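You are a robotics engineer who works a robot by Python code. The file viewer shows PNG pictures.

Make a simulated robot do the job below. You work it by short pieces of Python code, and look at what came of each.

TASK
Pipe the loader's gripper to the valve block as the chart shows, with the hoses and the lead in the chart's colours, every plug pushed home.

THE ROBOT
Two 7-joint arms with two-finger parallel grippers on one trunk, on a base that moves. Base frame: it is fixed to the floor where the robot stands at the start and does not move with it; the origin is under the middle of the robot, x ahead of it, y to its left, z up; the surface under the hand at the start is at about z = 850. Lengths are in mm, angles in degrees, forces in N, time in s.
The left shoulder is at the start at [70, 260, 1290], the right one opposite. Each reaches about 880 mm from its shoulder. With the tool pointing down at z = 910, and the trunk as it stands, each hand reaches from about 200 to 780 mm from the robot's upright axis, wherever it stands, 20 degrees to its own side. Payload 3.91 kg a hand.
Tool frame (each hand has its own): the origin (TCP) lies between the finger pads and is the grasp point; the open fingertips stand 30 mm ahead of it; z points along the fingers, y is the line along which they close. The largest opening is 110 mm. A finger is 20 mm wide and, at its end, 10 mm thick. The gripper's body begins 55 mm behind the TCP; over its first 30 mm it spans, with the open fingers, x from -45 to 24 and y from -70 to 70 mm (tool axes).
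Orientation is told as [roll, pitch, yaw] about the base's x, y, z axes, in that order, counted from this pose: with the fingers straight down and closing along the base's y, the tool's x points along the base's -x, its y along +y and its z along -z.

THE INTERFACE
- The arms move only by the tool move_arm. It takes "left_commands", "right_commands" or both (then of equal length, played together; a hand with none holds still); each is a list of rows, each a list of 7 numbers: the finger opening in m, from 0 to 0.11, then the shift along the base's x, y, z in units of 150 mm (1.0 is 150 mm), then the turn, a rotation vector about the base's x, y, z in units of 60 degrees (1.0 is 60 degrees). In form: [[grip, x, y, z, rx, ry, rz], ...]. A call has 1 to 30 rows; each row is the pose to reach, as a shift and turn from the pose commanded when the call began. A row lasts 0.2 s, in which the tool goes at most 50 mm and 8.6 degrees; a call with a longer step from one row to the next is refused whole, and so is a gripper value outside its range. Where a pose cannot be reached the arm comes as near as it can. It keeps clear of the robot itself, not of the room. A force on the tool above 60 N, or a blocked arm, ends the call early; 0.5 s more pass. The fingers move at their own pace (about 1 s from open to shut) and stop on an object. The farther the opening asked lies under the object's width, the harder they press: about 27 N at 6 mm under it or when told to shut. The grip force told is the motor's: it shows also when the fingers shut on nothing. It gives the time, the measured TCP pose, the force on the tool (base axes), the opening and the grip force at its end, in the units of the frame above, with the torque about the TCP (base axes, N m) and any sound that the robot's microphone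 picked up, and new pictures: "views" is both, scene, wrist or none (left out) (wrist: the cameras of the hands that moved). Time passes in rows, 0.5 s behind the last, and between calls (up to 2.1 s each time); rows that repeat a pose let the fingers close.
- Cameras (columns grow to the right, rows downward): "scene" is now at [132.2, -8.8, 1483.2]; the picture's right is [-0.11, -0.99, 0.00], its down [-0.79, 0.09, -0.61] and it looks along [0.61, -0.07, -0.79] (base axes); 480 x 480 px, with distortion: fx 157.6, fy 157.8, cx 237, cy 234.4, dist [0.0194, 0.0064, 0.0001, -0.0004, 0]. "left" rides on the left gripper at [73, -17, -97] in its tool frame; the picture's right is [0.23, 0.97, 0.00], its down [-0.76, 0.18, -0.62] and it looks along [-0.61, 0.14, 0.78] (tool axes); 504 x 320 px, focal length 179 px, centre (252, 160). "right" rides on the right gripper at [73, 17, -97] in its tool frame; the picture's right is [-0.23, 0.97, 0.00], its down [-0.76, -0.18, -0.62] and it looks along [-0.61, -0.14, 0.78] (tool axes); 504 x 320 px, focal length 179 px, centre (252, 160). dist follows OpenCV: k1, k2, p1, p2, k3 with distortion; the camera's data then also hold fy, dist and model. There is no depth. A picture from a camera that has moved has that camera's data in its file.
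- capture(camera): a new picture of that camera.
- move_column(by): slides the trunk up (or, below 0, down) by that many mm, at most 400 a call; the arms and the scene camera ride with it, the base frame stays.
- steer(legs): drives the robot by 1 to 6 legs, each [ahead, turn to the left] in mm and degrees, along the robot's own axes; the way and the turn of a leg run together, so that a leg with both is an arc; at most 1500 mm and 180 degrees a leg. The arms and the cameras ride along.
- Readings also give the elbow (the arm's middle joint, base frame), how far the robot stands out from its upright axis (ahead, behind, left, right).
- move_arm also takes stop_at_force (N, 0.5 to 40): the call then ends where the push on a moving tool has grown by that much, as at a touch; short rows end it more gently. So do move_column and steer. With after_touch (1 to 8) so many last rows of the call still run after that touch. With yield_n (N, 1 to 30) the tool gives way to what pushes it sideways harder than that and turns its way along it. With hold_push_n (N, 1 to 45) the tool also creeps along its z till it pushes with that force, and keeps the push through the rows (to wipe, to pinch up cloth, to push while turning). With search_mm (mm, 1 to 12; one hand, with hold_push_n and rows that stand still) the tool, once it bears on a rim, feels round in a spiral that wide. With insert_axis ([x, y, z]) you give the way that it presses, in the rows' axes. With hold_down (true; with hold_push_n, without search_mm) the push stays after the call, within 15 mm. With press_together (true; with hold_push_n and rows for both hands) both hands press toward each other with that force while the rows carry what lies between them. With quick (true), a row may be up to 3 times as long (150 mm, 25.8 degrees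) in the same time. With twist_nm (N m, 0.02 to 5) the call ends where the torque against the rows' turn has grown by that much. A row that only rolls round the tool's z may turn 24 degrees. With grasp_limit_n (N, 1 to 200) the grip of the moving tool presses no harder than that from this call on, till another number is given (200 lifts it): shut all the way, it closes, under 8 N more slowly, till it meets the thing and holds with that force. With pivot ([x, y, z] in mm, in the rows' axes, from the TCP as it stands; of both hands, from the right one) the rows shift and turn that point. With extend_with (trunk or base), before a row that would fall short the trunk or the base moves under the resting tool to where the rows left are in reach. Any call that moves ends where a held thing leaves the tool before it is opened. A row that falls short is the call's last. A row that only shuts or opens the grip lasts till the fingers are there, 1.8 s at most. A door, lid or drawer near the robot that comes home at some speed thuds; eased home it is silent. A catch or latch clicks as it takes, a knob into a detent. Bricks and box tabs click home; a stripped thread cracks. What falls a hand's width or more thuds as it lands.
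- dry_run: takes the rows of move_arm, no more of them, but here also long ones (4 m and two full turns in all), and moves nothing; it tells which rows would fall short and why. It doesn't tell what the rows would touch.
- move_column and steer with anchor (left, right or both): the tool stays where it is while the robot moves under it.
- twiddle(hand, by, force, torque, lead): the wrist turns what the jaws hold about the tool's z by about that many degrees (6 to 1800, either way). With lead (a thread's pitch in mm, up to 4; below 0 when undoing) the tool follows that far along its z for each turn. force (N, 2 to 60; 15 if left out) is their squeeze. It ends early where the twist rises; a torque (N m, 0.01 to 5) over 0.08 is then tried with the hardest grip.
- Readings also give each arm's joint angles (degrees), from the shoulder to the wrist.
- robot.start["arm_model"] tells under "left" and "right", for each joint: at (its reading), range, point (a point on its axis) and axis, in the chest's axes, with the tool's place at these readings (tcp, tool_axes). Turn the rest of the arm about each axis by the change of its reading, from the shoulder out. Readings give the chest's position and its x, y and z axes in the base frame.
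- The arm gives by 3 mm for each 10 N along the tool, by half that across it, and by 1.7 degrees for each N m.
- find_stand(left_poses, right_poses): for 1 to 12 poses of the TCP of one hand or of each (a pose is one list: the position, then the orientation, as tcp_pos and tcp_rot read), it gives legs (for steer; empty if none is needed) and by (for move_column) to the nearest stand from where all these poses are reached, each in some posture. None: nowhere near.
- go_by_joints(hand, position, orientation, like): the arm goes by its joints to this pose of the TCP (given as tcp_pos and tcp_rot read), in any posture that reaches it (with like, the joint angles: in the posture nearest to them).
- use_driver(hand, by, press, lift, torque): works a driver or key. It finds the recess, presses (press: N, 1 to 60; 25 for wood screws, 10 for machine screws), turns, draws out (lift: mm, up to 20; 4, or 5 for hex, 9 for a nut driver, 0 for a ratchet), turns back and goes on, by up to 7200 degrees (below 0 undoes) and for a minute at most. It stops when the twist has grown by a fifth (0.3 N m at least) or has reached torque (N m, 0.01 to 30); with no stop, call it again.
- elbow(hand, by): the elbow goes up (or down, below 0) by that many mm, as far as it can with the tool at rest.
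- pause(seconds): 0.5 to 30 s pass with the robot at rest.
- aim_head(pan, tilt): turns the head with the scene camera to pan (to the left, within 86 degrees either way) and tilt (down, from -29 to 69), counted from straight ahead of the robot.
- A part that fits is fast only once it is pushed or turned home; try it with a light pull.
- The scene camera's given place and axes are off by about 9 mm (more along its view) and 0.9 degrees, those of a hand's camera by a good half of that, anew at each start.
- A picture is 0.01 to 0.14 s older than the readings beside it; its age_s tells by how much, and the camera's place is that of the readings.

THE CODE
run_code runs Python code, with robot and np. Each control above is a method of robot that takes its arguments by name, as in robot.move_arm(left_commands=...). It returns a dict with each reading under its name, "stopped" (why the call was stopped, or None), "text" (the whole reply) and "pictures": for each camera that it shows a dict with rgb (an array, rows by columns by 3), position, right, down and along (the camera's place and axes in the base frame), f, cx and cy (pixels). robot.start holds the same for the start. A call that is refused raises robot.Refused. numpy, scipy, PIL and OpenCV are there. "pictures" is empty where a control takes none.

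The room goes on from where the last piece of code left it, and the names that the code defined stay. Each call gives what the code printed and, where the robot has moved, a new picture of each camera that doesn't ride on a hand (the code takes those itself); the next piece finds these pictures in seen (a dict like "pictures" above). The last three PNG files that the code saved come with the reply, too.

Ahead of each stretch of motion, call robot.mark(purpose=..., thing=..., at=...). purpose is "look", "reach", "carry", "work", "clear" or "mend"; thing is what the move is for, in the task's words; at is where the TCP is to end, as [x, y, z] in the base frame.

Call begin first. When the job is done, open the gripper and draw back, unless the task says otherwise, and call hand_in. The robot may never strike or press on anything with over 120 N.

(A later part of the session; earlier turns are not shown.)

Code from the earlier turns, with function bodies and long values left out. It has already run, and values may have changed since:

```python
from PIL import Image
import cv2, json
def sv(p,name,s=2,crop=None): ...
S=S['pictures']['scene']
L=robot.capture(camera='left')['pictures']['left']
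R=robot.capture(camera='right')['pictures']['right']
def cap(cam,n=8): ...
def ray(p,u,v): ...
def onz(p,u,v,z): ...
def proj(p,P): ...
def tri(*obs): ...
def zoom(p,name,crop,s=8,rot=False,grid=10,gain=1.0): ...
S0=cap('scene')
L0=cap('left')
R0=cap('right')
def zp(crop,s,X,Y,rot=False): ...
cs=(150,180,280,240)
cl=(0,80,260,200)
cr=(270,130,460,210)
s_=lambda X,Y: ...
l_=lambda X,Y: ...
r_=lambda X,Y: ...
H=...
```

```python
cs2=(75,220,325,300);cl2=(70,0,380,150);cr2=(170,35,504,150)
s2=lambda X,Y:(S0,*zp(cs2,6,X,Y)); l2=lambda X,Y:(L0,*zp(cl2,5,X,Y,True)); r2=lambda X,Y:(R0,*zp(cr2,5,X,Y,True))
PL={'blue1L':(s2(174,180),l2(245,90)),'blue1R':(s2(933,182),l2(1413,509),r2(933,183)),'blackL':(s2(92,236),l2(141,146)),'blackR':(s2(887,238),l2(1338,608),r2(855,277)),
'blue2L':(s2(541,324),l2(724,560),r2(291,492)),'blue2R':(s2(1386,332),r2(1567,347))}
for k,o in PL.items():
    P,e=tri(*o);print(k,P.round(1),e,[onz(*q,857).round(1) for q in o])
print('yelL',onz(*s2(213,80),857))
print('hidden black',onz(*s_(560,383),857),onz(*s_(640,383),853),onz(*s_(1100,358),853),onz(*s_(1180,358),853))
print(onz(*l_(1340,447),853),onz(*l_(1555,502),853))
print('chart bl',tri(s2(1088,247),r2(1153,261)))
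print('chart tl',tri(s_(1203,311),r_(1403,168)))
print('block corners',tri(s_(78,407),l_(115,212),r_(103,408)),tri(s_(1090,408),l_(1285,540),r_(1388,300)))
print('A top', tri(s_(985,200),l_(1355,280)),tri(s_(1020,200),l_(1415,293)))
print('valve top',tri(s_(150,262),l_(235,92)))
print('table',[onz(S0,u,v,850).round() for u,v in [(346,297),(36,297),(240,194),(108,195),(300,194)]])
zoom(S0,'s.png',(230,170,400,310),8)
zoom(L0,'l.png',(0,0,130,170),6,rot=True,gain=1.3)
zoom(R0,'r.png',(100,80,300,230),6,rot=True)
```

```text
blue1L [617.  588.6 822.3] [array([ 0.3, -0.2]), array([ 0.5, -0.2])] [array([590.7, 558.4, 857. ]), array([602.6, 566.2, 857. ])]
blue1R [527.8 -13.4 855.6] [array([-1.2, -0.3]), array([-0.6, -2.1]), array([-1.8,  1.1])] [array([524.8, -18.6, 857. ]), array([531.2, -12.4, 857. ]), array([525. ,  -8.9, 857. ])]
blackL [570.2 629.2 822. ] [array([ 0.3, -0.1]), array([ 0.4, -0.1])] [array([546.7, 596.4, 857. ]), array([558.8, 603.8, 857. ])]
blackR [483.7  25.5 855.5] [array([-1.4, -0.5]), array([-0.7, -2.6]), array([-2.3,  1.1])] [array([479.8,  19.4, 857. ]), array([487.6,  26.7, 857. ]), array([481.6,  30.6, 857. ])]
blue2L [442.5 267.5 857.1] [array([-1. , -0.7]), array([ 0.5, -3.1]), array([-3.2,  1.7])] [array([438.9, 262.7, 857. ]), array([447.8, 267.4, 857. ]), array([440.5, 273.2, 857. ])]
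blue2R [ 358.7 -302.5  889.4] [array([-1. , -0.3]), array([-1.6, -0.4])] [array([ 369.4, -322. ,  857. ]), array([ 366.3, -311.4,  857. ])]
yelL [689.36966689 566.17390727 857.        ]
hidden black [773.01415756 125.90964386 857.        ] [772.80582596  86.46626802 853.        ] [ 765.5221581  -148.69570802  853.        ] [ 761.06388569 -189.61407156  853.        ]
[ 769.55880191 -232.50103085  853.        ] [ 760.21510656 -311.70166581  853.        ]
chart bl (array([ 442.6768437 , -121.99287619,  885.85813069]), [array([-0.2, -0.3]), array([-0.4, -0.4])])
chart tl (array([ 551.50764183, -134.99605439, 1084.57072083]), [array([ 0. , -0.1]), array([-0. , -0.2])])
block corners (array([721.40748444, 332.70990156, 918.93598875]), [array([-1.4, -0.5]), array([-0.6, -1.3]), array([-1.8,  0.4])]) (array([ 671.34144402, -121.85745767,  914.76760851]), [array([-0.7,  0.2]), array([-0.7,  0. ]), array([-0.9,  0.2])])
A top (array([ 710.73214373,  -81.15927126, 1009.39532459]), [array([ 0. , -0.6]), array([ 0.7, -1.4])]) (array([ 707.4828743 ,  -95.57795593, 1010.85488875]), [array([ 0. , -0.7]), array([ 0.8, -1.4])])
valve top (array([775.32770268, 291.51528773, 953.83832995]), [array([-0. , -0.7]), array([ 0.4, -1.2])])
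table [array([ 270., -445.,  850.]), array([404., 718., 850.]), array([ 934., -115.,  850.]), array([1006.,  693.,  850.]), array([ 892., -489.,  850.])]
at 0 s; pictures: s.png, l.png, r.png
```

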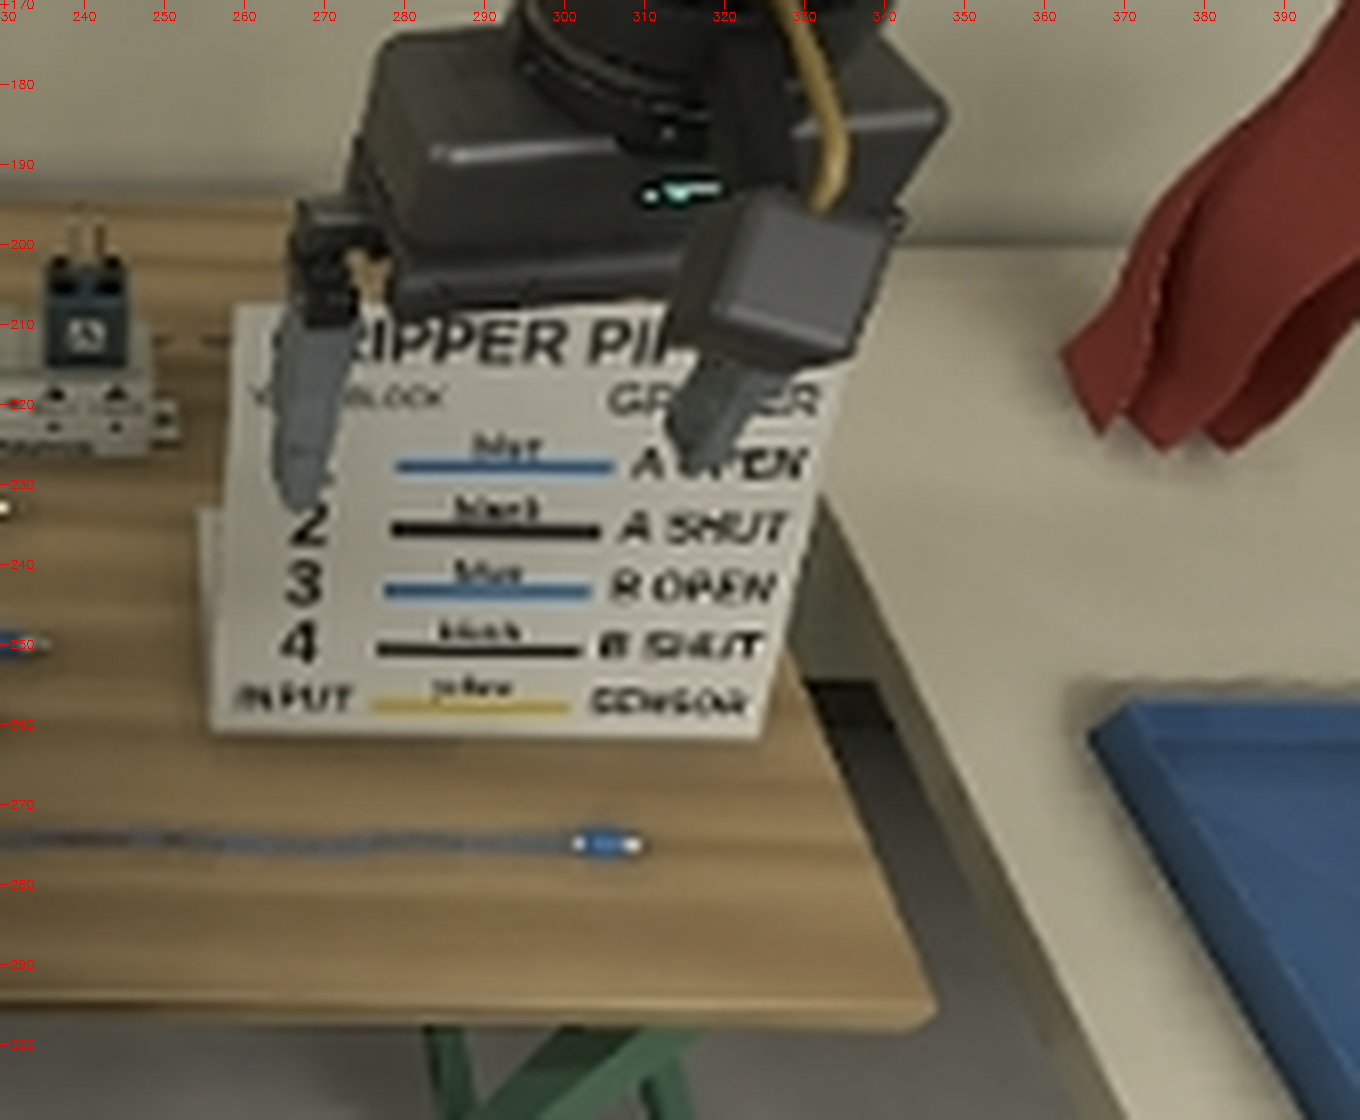

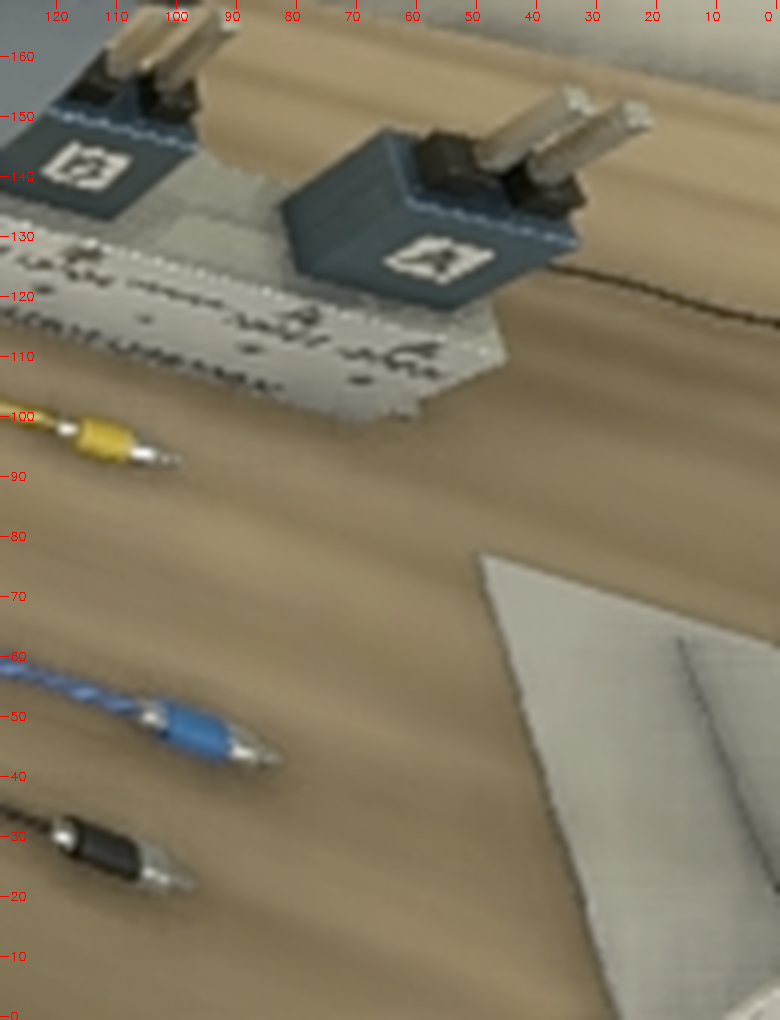

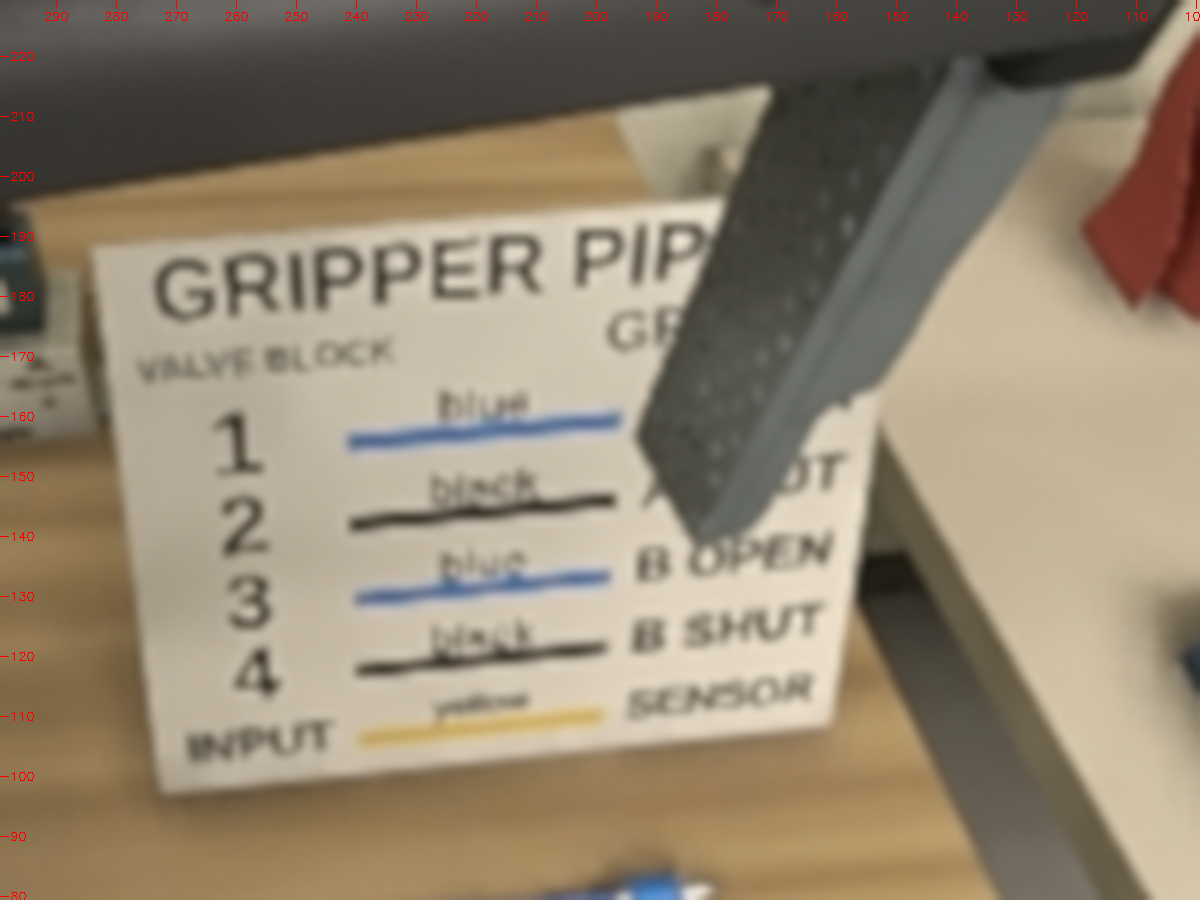

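```python
from scipy.spatial.transform import Rotation as Rot, Slerp
from scipy.optimize import least_squares
AM=robot.start['arm_model']
R0m=np.diag([-1.,1,-1])
def rpy2R(r): return Rot.from_euler('xyz',r,degrees=True).as_matrix()@R0m
def R2rpy(R): return Rot.from_matrix(R@R0m).as_euler('xyz',degrees=True)
def fk(h,q,pts=False):
    m=AM[h];R=np.eye(3);t=np.zeros(3);P=[];A=[]
    for i in range(7):
        ax=np.array(m['axis'][i]);p=np.array(m['point'][i])
        P.append(R@p+t);A.append(R@ax)
        Ri=Rot.from_rotvec(ax/np.linalg.norm(ax)*np.radians(q[i]-m['at'][i])).as_matrix()
        t=R@(p-Ri@p)+t;R=R@Ri
    T=R@np.array(m['tcp'])+t;RT=R@np.array(m['tool_axes']).T
    return (T,RT,np.array(P),np.array(A)) if pts else (T,RT)
def ik(h,p,R,q0,chest=(0,0,1290),it=80,mid=0.0):
    rg=np.array(AM[h]['range']);q=np.array(q0,float);p=np.array(p)-chest
    for k in range(it):
        T,RT,P,A=fk(h,q,True)
        e=np.r_[p-T,200*Rot.from_matrix(R@RT.T).as_rotvec()]
        if np.linalg.norm(e)<.2 and k>2: break
        J=np.vstack([np.cross(A,T-P).T,200*A.T])
        W=np.ones(7)
        for _ in range(3):
            Jw=J*W;dq=W*(Jw.T@np.linalg.solve(Jw@Jw.T+100*np.eye(6),e))
            bad=((q<=rg[:,0]+1e-6)&(dq<0))|((q>=rg[:,1]-1e-6)&(dq>0))
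            if not bad.any():break
            W[bad]=0
        dq=np.degrees(dq);dq*=min(1,15/max(abs(dq).max(),1e-9))
        q=np.clip(q+dq,rg[:,0],rg[:,1])
    return q,np.linalg.norm(e)
def Rz(a):return Rot.from_euler('z',a,degrees=True).as_matrix()
def Ry(a):return Rot.from_euler('y',a,degrees=True).as_matrix()
def Rx(a):return Rot.from_euler('x',a,degrees=True).as_matrix()
def HR(head,tilt=20,roll=0,flip=False):
    # plug points along heading; fingers lean forward by tilt; roll>0: hand top leans left
    return Rz(head)@Rx(-roll)@Ry(-tilt)@(Rz(180) if flip else np.eye(3))@R0m
rng=np.random.default_rng(0)
def sols(h,p,R,n=14,chest=(0,0,1290)):
    rg=np.array(AM[h]['range']);out=[]
    for i in range(n):
        q0=np.array(AM[h]['at']) if i==0 else rng.uniform(rg[:,0],rg[:,1])
        q,e=ik(h,p,R,q0,chest)
        if e<1: out.append((min((q-rg[:,0]).min(),(rg[:,1]-q).min()),q,fk(h,q,True)[2][3]+chest))
    out.sort(key=lambda x:-x[0]);return out
T={'s1':((690,315,903),-6),'s4':((677,198,903),-6),'g1':((660,55,903),-6),'g5':((645,-97,903),-6),'yR':((630,0,882),-96),'yL':((690,560,882),84),'bkL':((555,595,882),84),'b2L':((442,260,882),84),'b2R':((368,-310,882),-96),'hidL':((778,130,882),84),'hidR':((712,-440,882),-96)}
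for h in('left','right'):
  for flip,tilt in((False,20),(True,30)):
    print(h,flip)
    for k,(p,hd) in T.items():
        o=sols(h,p,HR(hd,tilt,0,flip),8,(0,0,1200))
        print('  ',k,len(o),[(round(m),q.round().astype(int).tolist(),e.round().astype(int).tolist()) for m,q,e in o[:2]])
```

```text
left False
   s1 2 [(27, [98, 31, -120, 73, -52, 1, 129], [406, 432, 1233]), (0, [108, -8, 147, 77, 35, 9, -170], [436, 222, 1292])]
   s4 1 [(29, [98, 20, -118, 77, -55, -3, 143], [433, 364, 1238])]
   g1 3 [(17, [98, 2, -118, 71, -58, -2, 155], [447, 247, 1236]), (13, [43, -10, -24, 78, 12, -102, 8], [343, 182, 948])]
   g5 3 [(3, [72, -20, -46, 32, -73, -62, 110], [408, 111, 1114]), (0, [95, -23, -122, 44, -60, 9, 157], [409, 90, 1212])]
   yR 3 [(22, [95, -1, -123, 58, -44, 31, 65], [448, 229, 1215]), (13, [84, 0, -93, 46, -71, 13, 42], [446, 226, 1161])]
   yL 4 [(28, [62, 20, -9, 31, 29, -87, 42], [400, 385, 1061]), (9, [86, 19, 138, 17, 43, 52, -71], [418, 403, 1154])]
   bkL 3 [(3, [73, 2, 70, 65, 81, -17, -66], [433, 303, 1098]), (2, [37, 36, -14, 75, 50, -113, 28], [280, 475, 968])]
   b2L 1 [(0, [114, 8, -147, 120, -53, 0, -87], [425, 299, 1328])]
   b2R 0 []
   hidL 0 []
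   hidR 0 []
left True
   s1 4 [(31, [89, 39, -102, 82, -53, -16, -57], [382, 475, 1188]), (26, [83, 40, -90, 80, -58, -20, -62], [378, 478, 1162])]
   s4 4 [(22, [101, 22, -125, 87, -44, -14, -32], [427, 379, 1249]), (7, [70, 26, -65, 80, -77, -40, -57], [406, 401, 1094])]
   g1 4 [(23, [92, 7, -108, 79, -61, -22, -26], [449, 279, 1206]), (4, [46, -11, -40, 73, 80, -95, 136], [352, 168, 964])]
   g5 1 [(5, [47, -18, -40, 68, 3, -90, -144], [343, 125, 974])]
   yR 7 [(29, [89, 6, -111, 59, -46, 28, -123], [449, 269, 1182]), (1, [58, -22, 44, 40, -81, -108, 158], [386, 138, 1029])]
   yL 4 [(30, [62, 28, -21, 35, -37, -85, -72], [384, 428, 1068]), (26, [58, 27, -17, 42, -19, -89, -88], [375, 423, 1043])]
   bkL 3 [(8, [31, 30, 8, 83, -19, -107, -99], [262, 454, 936]), (5, [91, 50, -112, 71, -79, -21, 17], [334, 532, 1195])]
   b2L 3 [(8, [108, 6, -139, 117, -70, 0, 97], [438, 278, 1292]), (3, [102, 11, -130, 116, -81, -2, 95], [441, 307, 1262])]
   b2R 0 []
   hidL 0 []
   hidR 0 []
right False
   s1 0 []
   s4 0 []
   g1 4 [(5, [85, -18, -89, 32, -76, -21, 144], [419, -113, 1170]), (4, [51, -19, -28, 59, -17, -97, 55], [363, -124, 1001])]
   g5 2 [(6, [41, -13, -2, 81, -46, -109, 57], [335, -171, 943]), (5, [86, 10, -92, 73, -79, -21, 157], [447, -294, 1174])]
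   yR 1 [(2, [58, -21, -32, 40, 3, -112, 125], [380, -110, 1041])]
   yL 0 []
   bkL 0 []
   b2L 0 []
   b2R 1 [(1, [112, 18, -146, 133, -58, -7, -72], [418, -360, 1315])]
   hidL 0 []
   hidR 3 [(20, [70, 16, -16, 22, -37, -89, 124], [423, -359, 1102]), (4, [86, 9, 143, 17, 40, 63, -53], [438, -338, 1151])]
right True
   s1 0 []
   s4 0 []
   g1 2 [(9, [86, -14, -97, 50, -72, -28, -23], [429, -142, 1171]), (8, [80, -13, -81, 48, -76, -42, -32], [428, -148, 1140])]
   g5 2 [(8, [49, 2, -56, 82, 75, -106, 164], [367, -247, 964]), (0, [51, 2, -60, 80, 84, -108, 159], [375, -246, 974])]
   yR 0 []
   yL 0 []
   bkL 0 []
   b2L 4 [(3, [67, -20, -74, 65, -69, -26, -105], [390, -102, 1073]), (2, [86, -21, -105, 72, -46, -3, -82], [412, -99, 1171])]
   b2R 0 []
   hidL 0 []
   hidR 5 [(22, [66, 9, -29, 24, 33, -92, -114], [423, -308, 1070]), (12, [74, 14, -31, 14, -39, -85, -49], [434, -335, 1122])]
at 0 s; pictures: none, as the robot has not moved
```

```python
YAW=-6.4
av=Rz(YAW)[:,0]; lv=Rz(YAW)[:,1]
def W(a,l,z): return av*a+lv*l+np.array([0,0,z])
def TB(P): return np.array([P@av,P@lv,P[2]])
def ikm(h,p,R,q0,chest=(0,0,1290),head=0,it=60):
    # ik with null-space push off the limits
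    Rb=Rz(head);p=Rb.T@(np.array(p,float)-chest);R=Rb.T@R
    rg=np.array(AM[h]['range']);q=np.array(q0,float)
    def f(q):
        T,RT=fk(h,q)
        m=np.minimum(q-rg[:,0],rg[:,1]-q)
        return np.r_[p-T,200*Rot.from_matrix(R@RT.T).as_rotvec(),0.03*np.maximum(35-m,0),0.002*(q-q0)]
    r=least_squares(f,np.clip(q,rg[:,0]+.1,rg[:,1]-.1),bounds=(rg[:,0],rg[:,1]),max_nfev=it)
    q=r.x;m=np.minimum(q-rg[:,0],rg[:,1]-q)
    return q,np.linalg.norm(r.fun[:6]),m.min(),(Rb@fk(h,q,True)[2].T).T+chest
qN=[98,20,-118,80,-55,0,140]
def q7(x): q=list(qN);q[6]=x;return q
TT={'s1':((652,390,903),HR(YAW,20,0,True),-50),'sI':((652,232,903),HR(YAW,20,0,True),-40),'g1':((652,132,903),HR(YAW),150),'g5':((652,-25,903),HR(YAW,20,20),150),
'yR':((627,72,882),HR(YAW-90),60),'kR':((478,87,882),HR(YAW-90),60),'b2R':((410,20,882),HR(YAW-90),60),'yL':((622,570,882),HR(YAW+90,20,0,True),30),'kL':((500,480,882),HR(YAW+90,20,0,True),40),'b2L':((410,307,882),HR(YAW+90,20,0,True),70),'hid':((754,210,882),HR(YAW+90,10,0,True),40)}
import time
t=time.time()
for bx,hd,cz in[(0,0,1240),(60,-6,1290),(100,-6,1290),(100,-6,1240),(100,-15,1290),(100,-15,1240),(130,-15,1260)]:
    print(bx,hd,cz,end=': ')
    for k,(p,R,x) in TT.items():
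        q,e,m,P=ikm('left',W(*p),R,q7(x),np.array([bx,-bx*.06,cz]),hd)
        print(k,'%d'%m if e<1.5 else 'X%d'%e,end='  ')
    print()
print(time.time()-t)
print([onz(S0,u,v,0).round() for u,v in[(283,322),(322,336),(153,321),(135,320)]])
```

```text
0 0 1240: s1 32  sI 29  g1 23  g5 17  yR 21  kR 34  b2R 30  yL 0  kL 12  b2L 14  hid X58  
60 -6 1290: s1 34  sI 29  g1 13  g5 24  yR 34  kR 32  b2R 25  yL 18  kL 12  b2L 11  hid X11  
100 -6 1290: s1 34  sI 28  g1 3  g5 19  yR 34  kR 25  b2R 20  yL 17  kL 11  b2L 8  hid 14  
100 -6 1240: s1 29  sI 25  g1 0  g5 7  yR 34  kR 19  b2R 13  yL 13  kL 7  b2L 2  hid 13  
100 -15 1290: s1 34  sI 26  g1 0  g5 10  yR 34  kR 17  b2R 13  yL 17  kL 9  b2L 3  hid 17  
100 -15 1240: s1 27  sI 23  g1 X9  g5 0  yR 34  kR 11  b2R 6  yL 11  kL 2  b2L X14  hid 16  
130 -15 1260: s1 28  sI 22  g1 X18  g5 0  yR 34  kR 9  b2R 5  yL 12  kL 3  b2L X20  hid 17  
7.396059036254883
[array([ 318., -412.,    0.]), array([ 195., -688.,    0.]), array([445., 656.,   0.]), array([470., 803.,   0.])]
at 0 s; pictures: none, as the robot has not moved
```

```python
TT['g1r']=((652,132,903),HR(YAW,20,12),150)
TT['g3r']=((652,54,903),HR(YAW,20,12),150)
TT['yL30']=((622,570,882),HR(YAW+90,30,0,True),30)
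TT['yLn']=((622,570,882),HR(YAW+90,20,0,False),-130)
TT['s1n']=((652,390,903),HR(YAW,20,0,False),130)
TT['kL30']=((500,480,882),HR(YAW+90,30,0,True),40)
TT['b2L30']=((410,307,882),HR(YAW+90,30,0,True),70)
for bx,hd,cz in[(50,0,1290),(90,0,1290),(90,-6,1310)]:
    print(bx,hd,cz)
    for k,(p,R,x) in TT.items():
        q,e,m,P=ikm('left',W(*p),R,q7(x),np.array([bx,-bx*.06,cz]),hd)
        print('  ',k,'%d'%m if e<1.5 else 'X%d'%e,q.round(),TB(P[3]).round())
```

```text
50 0 1290
   s1 34 [  86.   37. -112.   80.  -49.  -12.  -54.] [ 384.  507. 1254.]
   sI 30 [  87.   19. -115.   83.  -53.  -17.  -33.] [ 443.  406. 1259.]
   g1 21 [  82.    7. -106.   76.  -62.  -21.  151.] [ 461.  330. 1232.]
   g5 21 [ 70.  -2. -86.  65. -55. -25. 141.] [ 448.  267. 1163.]
   yR 27 [  82.    4. -111.   64.  -50.   13.   57.] [ 462.  309. 1225.]
   kR 34 [  81.   17. -112.  104.  -48.  -10.   76.] [ 443.  391. 1223.]
   b2R 30 [  79.    7. -112.  111.  -51.  -20.   90.] [ 456.  330. 1208.]
   yL 17 [  82.   29. -119.   43.  -66.   -1.   13.] [ 409.  466. 1229.]
   kL 14 [  90.   40. -125.   94.  -70.  -16.   50.] [ 370.  525. 1271.]
   b2L 12 [  92.   16. -134.  120.  -70.  -17.   96.] [ 450.  391. 1282.]
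   hid X34 [  80.  -13. -147.   19.  -54.   35.   46.] [ 455.  206. 1204.]
   g1r 27 [ 78.  15. -98.  80. -55. -20. 144.] [ 444.  380. 1206.]
   g3r 24 [ 75.   5. -93.  72. -59. -23. 146.] [ 454.  312. 1191.]
   yL30 14 [  81.   27. -119.   44.  -69.  -12.   17.] [ 416.  452. 1221.]
   yLn 12 [  86.   28. -132.   47.  -60.    7. -159.] [ 414.  461. 1244.]
   s1n 34 [  86.   37. -112.   80.  -49.  -12.  126.] [ 384.  507. 1254.]
   kL30 8 [  90.   33. -130.   94.  -75.  -20.   59.] [ 399.  489. 1268.]
   b2L30 8 [  91.    6. -138.  117.  -75.  -13.  104.] [ 465.  330. 1277.]
90 0 1290
   s1 34 [  86.   41. -112.   91.  -50.  -17.  -50.] [ 404.  532. 1256.]
   sI 29 [  88.   21. -116.   94.  -55.  -22.  -27.] [ 477.  423. 1263.]
   g1 12 [  83.    9. -107.   87.  -64.  -25.  159.] [ 499.  344. 1235.]
   g5 23 [ 67.   1. -83.  76. -60. -32. 146.] [ 480.  286. 1143.]
   yR 31 [  82.    8. -110.   77.  -50.    6.   63.] [ 498.  338. 1225.]
   kR 32 [  80.   18. -112.  112.  -49.  -16.   80.] [ 480.  398. 1215.]
   b2R 26 [  78.    6. -113.  118.  -52.  -25.   96.] [ 495.  322. 1199.]
   yL 17 [  85.   37. -120.   61.  -66.   -7.   22.] [ 421.  511. 1248.]
   kL 13 [  90.   43. -127.  104.  -71.  -20.   55.] [ 394.  543. 1272.]
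   b2L 10 [  91.   14. -137.  127.  -71.  -21.  106.] [ 493.  381. 1276.]
   hid X10 [  81.  -14. -147.   21.  -59.   36.   45.] [ 494.  201. 1206.]
   g1r 21 [ 76.  18. -97.  90. -58. -25. 150.] [ 476.  399. 1199.]
   g3r 19 [ 74.   7. -93.  83. -63. -29. 153.] [ 490.  330. 1182.]
   yL30 13 [  84.   34. -121.   62.  -70.  -16.   27.] [ 434.  493. 1240.]
   yLn 17 [  88.   36. -128.   63.  -62.   -3. -155.] [ 427.  506. 1259.]
   s1n 34 [  86.   41. -112.   91.  -50.  -17.  130.] [ 404.  532. 1256.]
   kL30 7 [  90.   35. -132.  103.  -76.  -23.   66.] [ 429.  504. 1271.]
   b2L30 7 [  90.    4. -140.  124.  -76.  -15.  114.] [ 506.  320. 1267.]
90 -6 1310
   s1 34 [  83.   50. -112.   95.  -47.  -20.  -50.] [ 416.  540. 1265.]
   sI 29 [  85.   30. -115.   98.  -54.  -26.  -26.] [ 497.  431. 1267.]
   g1 9 [  80.   17. -107.   92.  -65.  -29.  162.] [ 521.  349. 1239.]
   g5 24 [ 62.   8. -79.  81. -60. -37. 146.] [ 495.  293. 1138.]
   yR 34 [  80.   16. -112.   83.  -46.    2.   66.] [ 522.  346. 1237.]
   kR 29 [  75.   25. -111.  115.  -49.  -21.   80.] [ 498.  400. 1210.]
   b2R 24 [  74.   12. -114.  120.  -51.  -31.   96.] [ 517.  316. 1197.]
   yL 19 [  83.   47. -119.   67.  -64.  -10.   24.] [ 431.  524. 1260.]
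   kL 13 [  86.   52. -124.  106.  -71.  -25.   55.] [ 405.  551. 1274.]
   b2L 9 [  86.   20. -137.  129.  -73.  -26.  109.] [ 518.  377. 1265.]
   hid 4 [  81.   -6. -142.   28.  -60.   31.   47.] [ 524.  210. 1227.]
   g1r 21 [ 72.  26. -94.  95. -58. -30. 151.] [ 492.  407. 1198.]
   g3r 17 [ 70.  15. -90.  88. -63. -33. 154.] [ 508.  337. 1181.]
   yL30 15 [  82.   43. -120.   68.  -69.  -19.   30.] [ 446.  505. 1252.]
   yLn 18 [  85.   46. -125.   68.  -62.   -8. -154.] [ 437.  520. 1269.]
   s1n 34 [  83.   50. -112.   95.  -47.  -20.  130.] [ 416.  540. 1265.]
   kL30 7 [  86.   44. -131.  106.  -77.  -27.   68.] [ 444.  511. 1270.]
   b2L30 5 [  86.    9. -142.  126.  -76.  -20.  119.] [ 532.  309. 1259.]
at 0 s; pictures: none, as the robot has not moved
```

```python
st=robot.start
def toolray(p,tp,tr,u,v):
    o,d=ray(p,u,v);R=rpy2R(tr);return R.T@(o-np.array(tp)),R.T@d
def tool_on(p,tp,tr,u,v,ax,val):
    o,d=toolray(p,tp,tr,u,v);return o+d*(val-o[ax])/d[ax]
tp,tr=st['left_tcp_pos'],st['left_tcp_rot']
print('cam in tool',toolray(L0,tp,tr,252,160))
for nm,(X,Y) in {'barL':(342,540),'barR':(1143,642),'barL2':(222,680),'barR2':(1235,790),'housL':(245,705),'housR':(1222,805),'housL2':(10,955),'housR2':(1335,958)}.items():
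    print(nm,tool_on(L0,tp,tr,X/3-.5,Y/3-.5,0,24).round(1))
for nm,(X,Y,y) in {'tipL1':(548,338,-55),'tipL2':(548,398,-55),'tipR1':(950,422,55),'tipR2':(922,468,55)}.items():
    print(nm,tool_on(L0,tp,tr,X/3-.5,Y/3-.5,1,y).round(1))
# B and A bodies
print('A front top right',TB(tri(s_(1052,297),l_(1358,425),r_(1325,175))[0]).round())
print('A front bottom right',TB(tri(s_(1052,393),l_(1225,487),r_(1337,283))[0]).round())
print('A front bottom left',TB(tri(s_(944,393),l_(1083,458),r_(1210,289))[0]).round())
print('B front bottom right',TB(tri(s_(800,393),l_(892,398),r_(1028,308))[0]).round())
print('block top right',TB(tri(s_(1090,408),l_(1285,540),r_(1388,300))[0]).round())
for k,o in H.items(): print(k,TB(tri(*o)[0]).round(1))
zoom(L0,'l.png',(50,100,420,260),4)
```

```text
cam in tool (array([ 72.        , -18.42927856, -97.83231415]), array([-0.60748548,  0.14093244,  0.78172849]))
barL [ 24.  -51.3 -58.3]
barR [ 24.   45.3 -55.3]
barL2 [ 24.  -51.3 -74.1]
barR2 [ 24.   44.7 -73.7]
housL [ 24.  -48.5 -75.9]
housR [ 24.   41.7 -75.4]
housL2 [ 24.  -50.3 -90.9]
housR2 [ 24.   43.7 -87.2]
tipL1 [  9.1 -55.   23.3]
tipL2 [ -7.3 -55.   22.7]
tipR1 [ 3.  55.  35.1]
tipR2 [-15.7  55.   36.9]
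A front top right [695. -30. 969.]
A front bottom right [692. -28. 916.]
A front bottom left [690.  20. 918.]
B front bottom right [691.  88. 918.]
block top right [681. -46. 915.]
1 [677.7 391.3 880.7]
2 [677.  352.1 880.7]
3 [688.1 315.  867.5]
4 [688.9 275.4 865.8]
g1 [686.6 128.9 866.7]
g2 [677.2  93.3 877.2]
g3 [677.3  54.4 876.9]
g4 [677.1  15.6 877.1]
g5 [677.8 -24.4 875.7]
yelR [627.   64.3 857.1]
at 0 s; pictures: l.png
```

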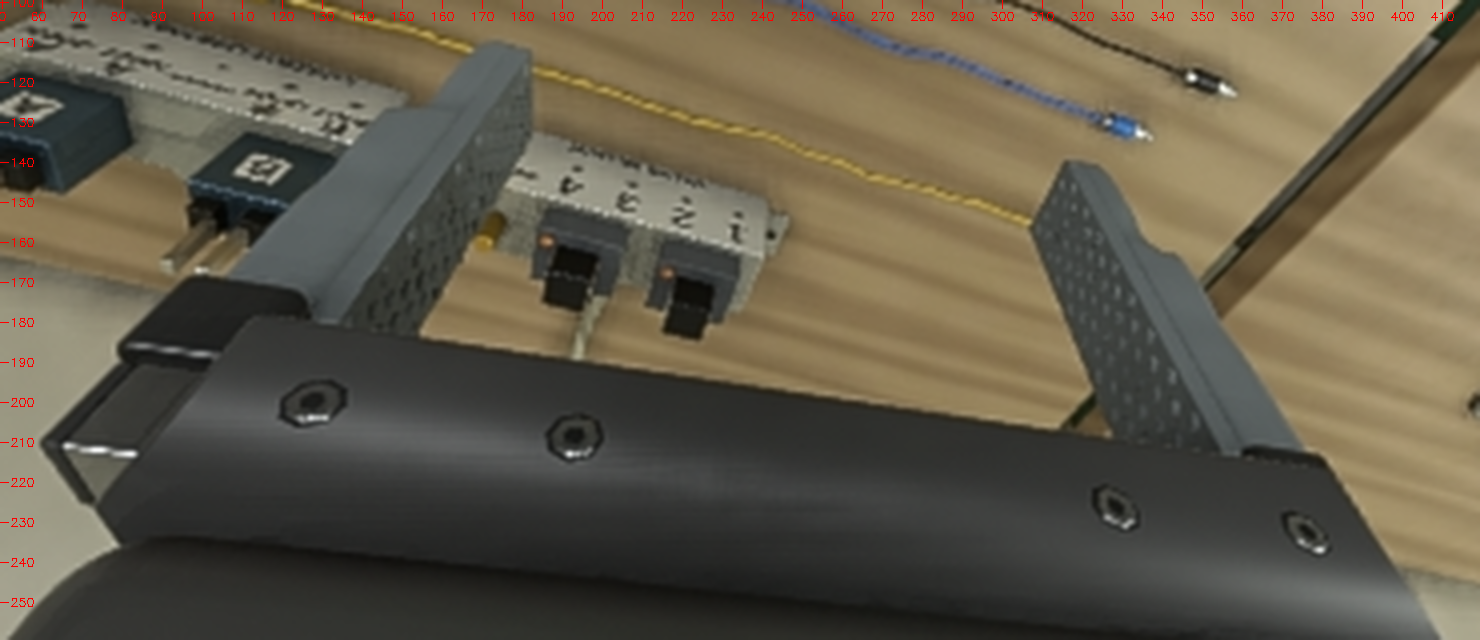

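```python
from scipy.interpolate import PchipInterpolator
cur=dict(robot.start); GR={'left':.11,'right':.11}
LOG=[]
def upd(r,show=True,h='left'):
    global cur
    cur={**cur,**{k:v for k,v in r.items() if k not in('pictures',)}}
    if show:
        print('t',r.get('time_s'),'stopped',r['stopped'],'| tcp',r.get(h+'_tcp_pos'),'TB',TB(np.array(r[h+'_tcp_pos'])).round(1),'rot',r[h+'_tcp_rot'],'F',r[h+'_wrist_force'],'open',r[h+'_opening'],r[h+'_gripper_force'],'q',r[h+'_joint angles'],'elb',TB(np.array(r[h+'_elbow'])).round(),'chest',r['chest position'])
        ex=[k for k in r if k not in robot.start]
        if ex: print({k:r[k] for k in ex})
    return r
def pose(h='left'): return np.array(cur[h+'_tcp_pos'],float),rpy2R(cur[h+'_tcp_rot'])
def mkrows(h,wps,v=42,w=7.5,ease=True,start=None,hold=0,g0=None):
    # wps: list of (pos,R,grip); smooth path through them, rows relative to present pose
    p0,Rr0=pose(h) if start is None else start
    Ps=[p0]+[np.array(x[0],float) for x in wps];Rs=[Rr0]+[x[1] for x in wps];Gs=[GR[h] if g0 is None else g0]+[x[2] for x in wps]
    s=[0]
    for i in range(1,len(Ps)):
        s.append(s[-1]+max(np.linalg.norm(Ps[i]-Ps[i-1])/v,np.degrees(Rot.from_matrix(Rs[i]@Rs[i-1].T).magnitude())/w,.3))
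    s=np.array(s);fp=PchipInterpolator(s,np.array(Ps)) if len(s)>2 else (lambda t:Ps[0]+np.outer(t/s[-1],Ps[1]-Ps[0]))
    sl=Slerp(s,Rot.from_matrix(np.array(Rs)))
    n=int(np.ceil(s[-1]))+(2 if ease else 0)
    while True:
        wt=np.ones(n)
        if ease and n>=4: wt[0]=.45;wt[-1]=.3;wt[-2]=.7;wt[1]=min(wt[1],.85)
        t=np.clip(np.cumsum(wt)/wt.sum()*s[-1],0,s[-1]);P=fp(t);RR=sl(t)
        dp=np.linalg.norm(np.diff(np.vstack([p0,P]),axis=0),axis=1).max()
        Ra=Rot.concatenate([Rot.from_matrix(Rr0),RR]);da=np.degrees((Ra[1:]*Ra[:-1].inv()).magnitude()).max()
        if dp<49 and da<8.4:break
        n+=1
    G=np.interp(t,s,Gs)
    rows=[[float(G[i]),*((P[i]-p0)/150).tolist(),*(np.degrees((RR[i]*Rot.from_matrix(Rr0).inv()).as_rotvec())/60).tolist()] for i in range(n)]
    return rows+[rows[-1]]*hold
def dry(h,rows):
    r=robot.dry_run(**{h+'_commands':rows});print(len(rows),'rows:',r['text'][:600]);return r
def run(h,rows,show=True,**k):
    r=robot.move_arm(**{h+'_commands':rows},**k);GR[h]=rows[-1][0];return upd(r,show,h)
PICS={}
def snap(name,h='left',n=6):
    p=cap(h,n);p['tp'],p['tR']=pose(h);PICS[name]=p;return p
L0['tp'],L0['tR']=np.array(st['left_tcp_pos']),rpy2R(st['left_tcp_rot']);PICS['L0']=L0
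def mark(p,t,at): robot.mark(purpose=p,thing=t,at=[float(x) for x in at])
mark('reach','yellow lead',W(627,72,882))
r=upd(robot.steer(legs=[[105,-2]]));print(r['text'])
L1=snap('L1');S1=cap('scene')
V1=(W(600,150,1010),HR(YAW-35),.07)
rows=mkrows('left',[V1]);dry('left',rows)
zoom(L1,'l.png',(0,0,504,230),3,rot=True,grid=20);zoom(S1,'s.png',(60,170,380,340),4,grid=20)
```

```text
t 1.9 stopped None | tcp [591.8, 295.2, 1204.0] TB [ 555.2  359.3 1204. ] rot [0.0, -0.2, -2.0] F [-1.5, 0.4, 0.4] open 109.8 0.0 q [128.6, 41.4, -113.2, 110.7, -83.7, 27.6, 155.0] elb [ 380.  520. 1467.] chest [102.5, -0.9, 1290.0]
time_s: 1.9
left_tcp_pos: [591.8, 295.2, 1204.0]
left_tcp_rot: [0.0, -0.2, -2.0]
left_wrist_force: [-1.5, 0.4, 0.4]
left_moment: [-0.01, -0.02, -0.03]
left_opening: 109.8
left_gripper_force: 0.0
left_joint angles: [128.6, 41.4, -113.2, 110.7, -83.7, 27.6, 155.0]
left_elbow: [435.4, 474.1, 1466.6]
right_tcp_pos: [452.0, -168.4, 1227.6]
right_tcp_rot: [0.1, -0.2, -1.9]
right_wrist_force: [0.3, -0.4, 0.6]
right_moment: [-0.01, -0.05, -0.01]
right_opening: 110.0
right_gripper_force: 0.1
right_joint angles: [134.5, 26.1, -99.5, 135.1, -67.3, 35.1, -157.2]
right_elbow: [416.8, -412.4, 1535.0]
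trunk travel left (down, up): [-800.0, 140.0]
robot x, y, heading: [103.3, -3.6, -2.0]
stands out: [528.0, 284.0, 565.0, 468.0]
chest position: [102.5, -0.9, 1290.0]
chest axes: [[0.9994, -0.0332, 0.0022], [0.0332, 0.9994, -0.0001], [-0.0022, 0.0002, 1.0]]
head pan, tilt: [-6.2, 52.4]
9 rows: every row is in reach
at 2 s; pictures: scene, l.png, s.png
```

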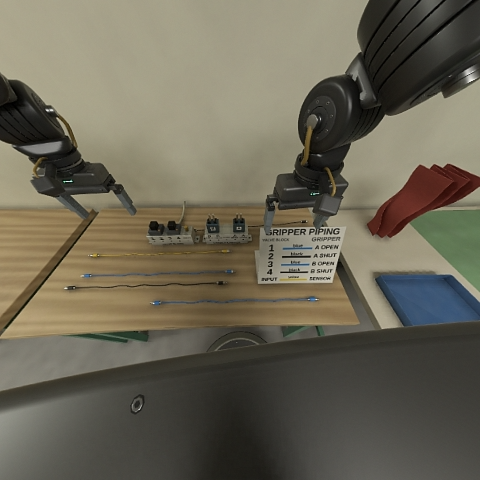

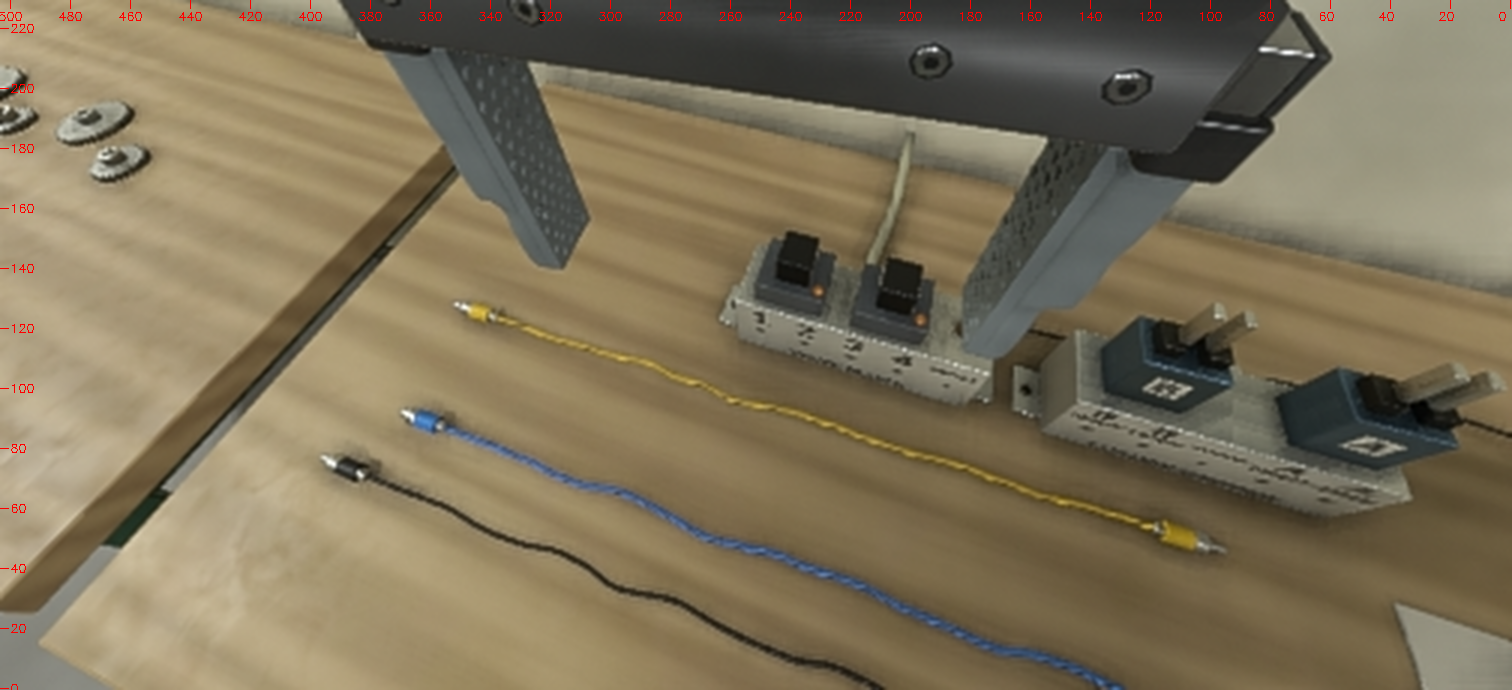

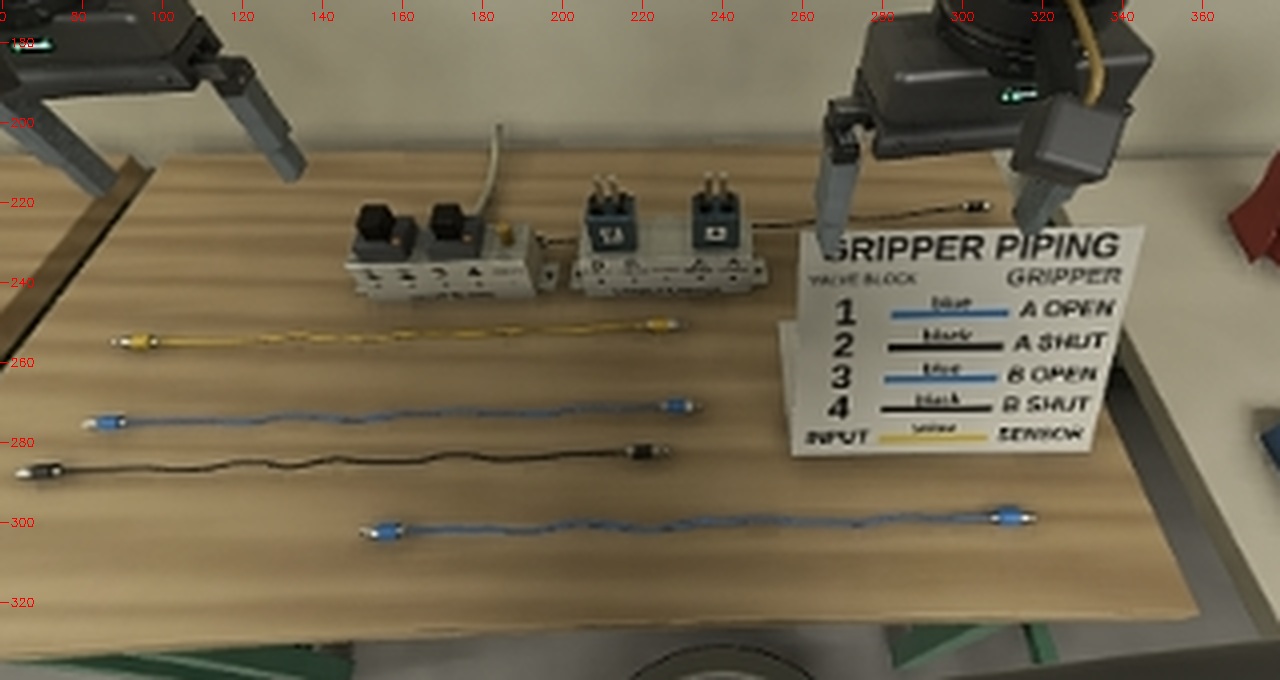

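```python
V1=(W(595,140,990),HR(YAW-30),.075)
r=run('left',mkrows('left',[V1]))
P1=snap('V1')
zoom(P1,'l.png',(0,0,504,230),3,rot=True,grid=20)
```

```text
t 4.7 stopped None | tcp [610.5, 72.2, 987.5] TB [598.6 139.8 987.5] rot [0.2, -20.0, -36.2] F [0.0, -0.5, -0.5] open 75.3 0.1 q [101.0, 17.7, -118.3, 114.6, -52.9, -17.7, 148.4] elb [ 511.  390. 1349.] chest [105.1, -1.8, 1291.4]
{"left joints allow a turn about the tool's z of": [320.0, -20.0]}
at 5 s; pictures: scene, l.png
```

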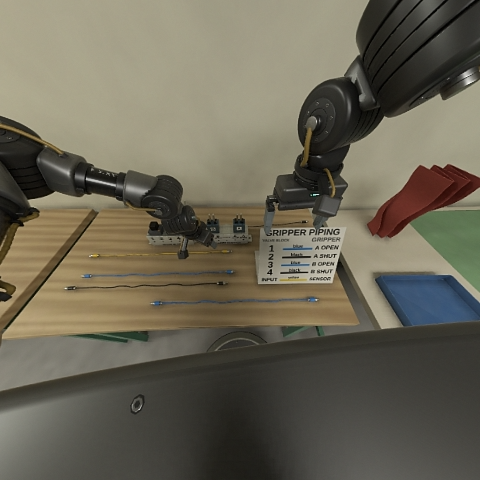

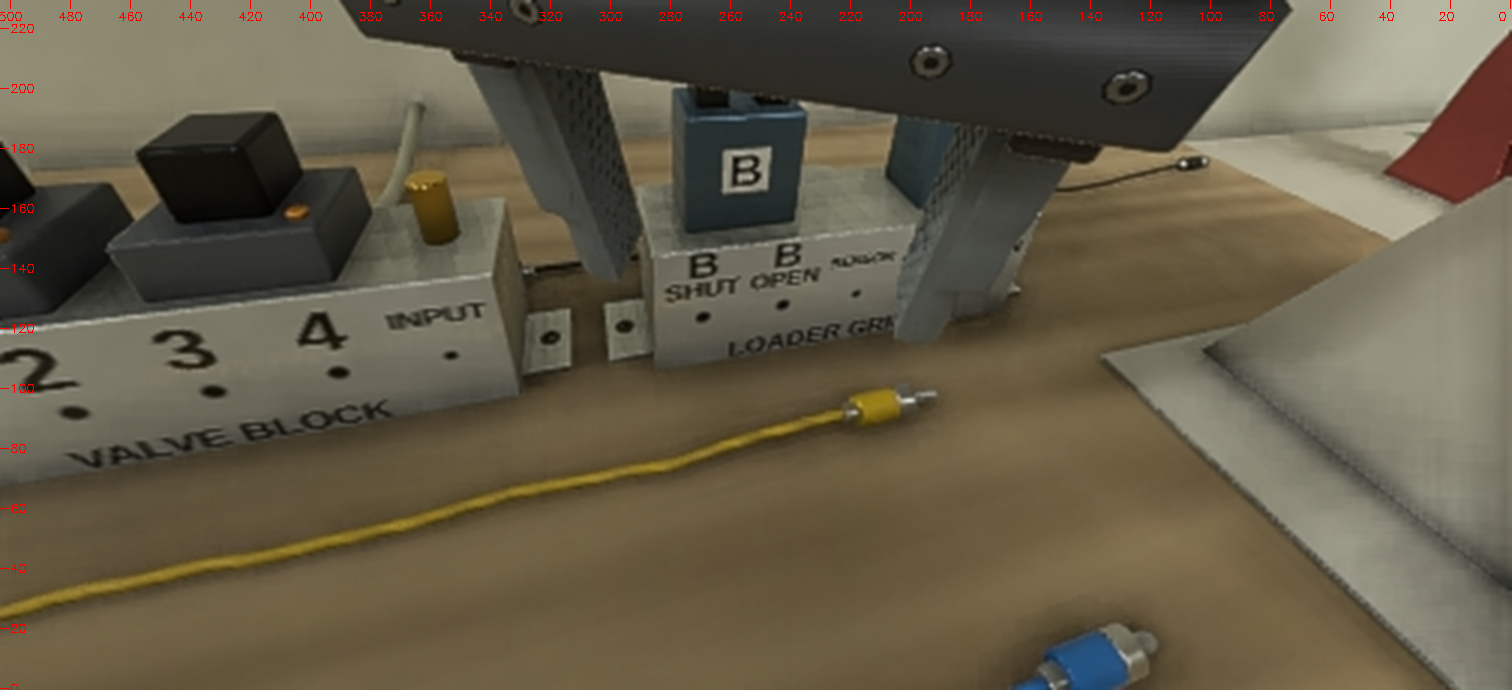

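```python
def blob(p,u,v,r=4,show=False):
    g=p['rgb'].astype(float).mean(2)
    for it in range(3):
        x0,y0=int(round(u)),int(round(v))
        ys,xs=np.mgrid[y0-r:y0+r+1,x0-r:x0+r+1];w=g[y0-r:y0+r+1,x0-r:x0+r+1]
        d=np.hypot(xs-u,ys-v);bg=np.median(w[(d>r-1)&(d<r+1)])
        m=np.clip(bg-w-.25*(bg-w[d<=r].min()),0,None)*(d<=r)
        u,v=(m*xs).sum()/m.sum(),(m*ys).sum()/m.sum()
    return np.array([u,v]),m.sum()/m.max()
c1=(0,0,504,230)
OBS=[]
def addh(pn,name,uv,r=4):
    b,a=blob(PICS[pn],*uv,r);OBS.append((pn,name,b));print(pn,name,np.round(uv,1),b.round(2),round(a,1))
for n,XY in {'2':(75,412),'3':(213,391),'4':(338,372),'I':(451,355),'g1':(703,317),'g2':(783,305),'g3':(856,293)}.items(): addh('V1',n,zp(c1,3,*XY,True),5 if n in '234' else 4)
for n,XY in {'1':(152,276),'2':(231,299),'3':(311,322),'4':(393,346),'g1':(725,441),'g2':(824,469),'g3':(925,498),'g4':(1031,528),'g5':(1140,560)}.items(): addh('L0',n,zp(cl,6,*XY,True),2)
zoom(P1,'a.png',(150,80,340,150),8,rot=True)
zoom(L1,'b.png',(30,35,270,140),6,rot=True)
print(TB(tri((P1,*zp(c1,3,880,405,True)),(L1,*zp(c1,3,1180,535,True)),l_(885,620))[0]))
```

```text
V1 2 [478.5  92.2] [478.61  91.78] 25.6
V1 3 [432.5  99.2] [432.2   98.86] 19.6
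V1 4 [390.8 105.5] [390.61 105.26] 16.5
V1 I [353.2 111.2] [353.1  110.95] 6.1
V1 g1 [269.2 123.8] [269.17 123.77] 8.5
V1 g2 [242.5 127.8] [242.53 127.86] 7.1
V1 g3 [218.2 131.8] [218.1  131.54] 3.9
L0 1 [234.2 153.5] [234.2  153.22] 2.0
L0 2 [221.  149.7] [221.18 149.58] 2.9
L0 3 [207.7 145.8] [207.69 145.7 ] 2.6
L0 4 [194.  141.8] [193.87 141.77] 2.5
L0 g1 [138.7 126. ] [138.64 125.98] 2.6
L0 g2 [122.2 121.3] [122.12 121.09] 2.5
L0 g3 [105.3 116.5] [105.22 116.12] 1.9
L0 g4 [ 87.7 111.5] [ 87.65 111.21] 3.4
L0 g5 [ 69.5 106.2] [ 69.33 106.  ] 3.0
[631.3779237   61.39514899 854.66565011]
at 5 s; pictures: a.png, b.png
```

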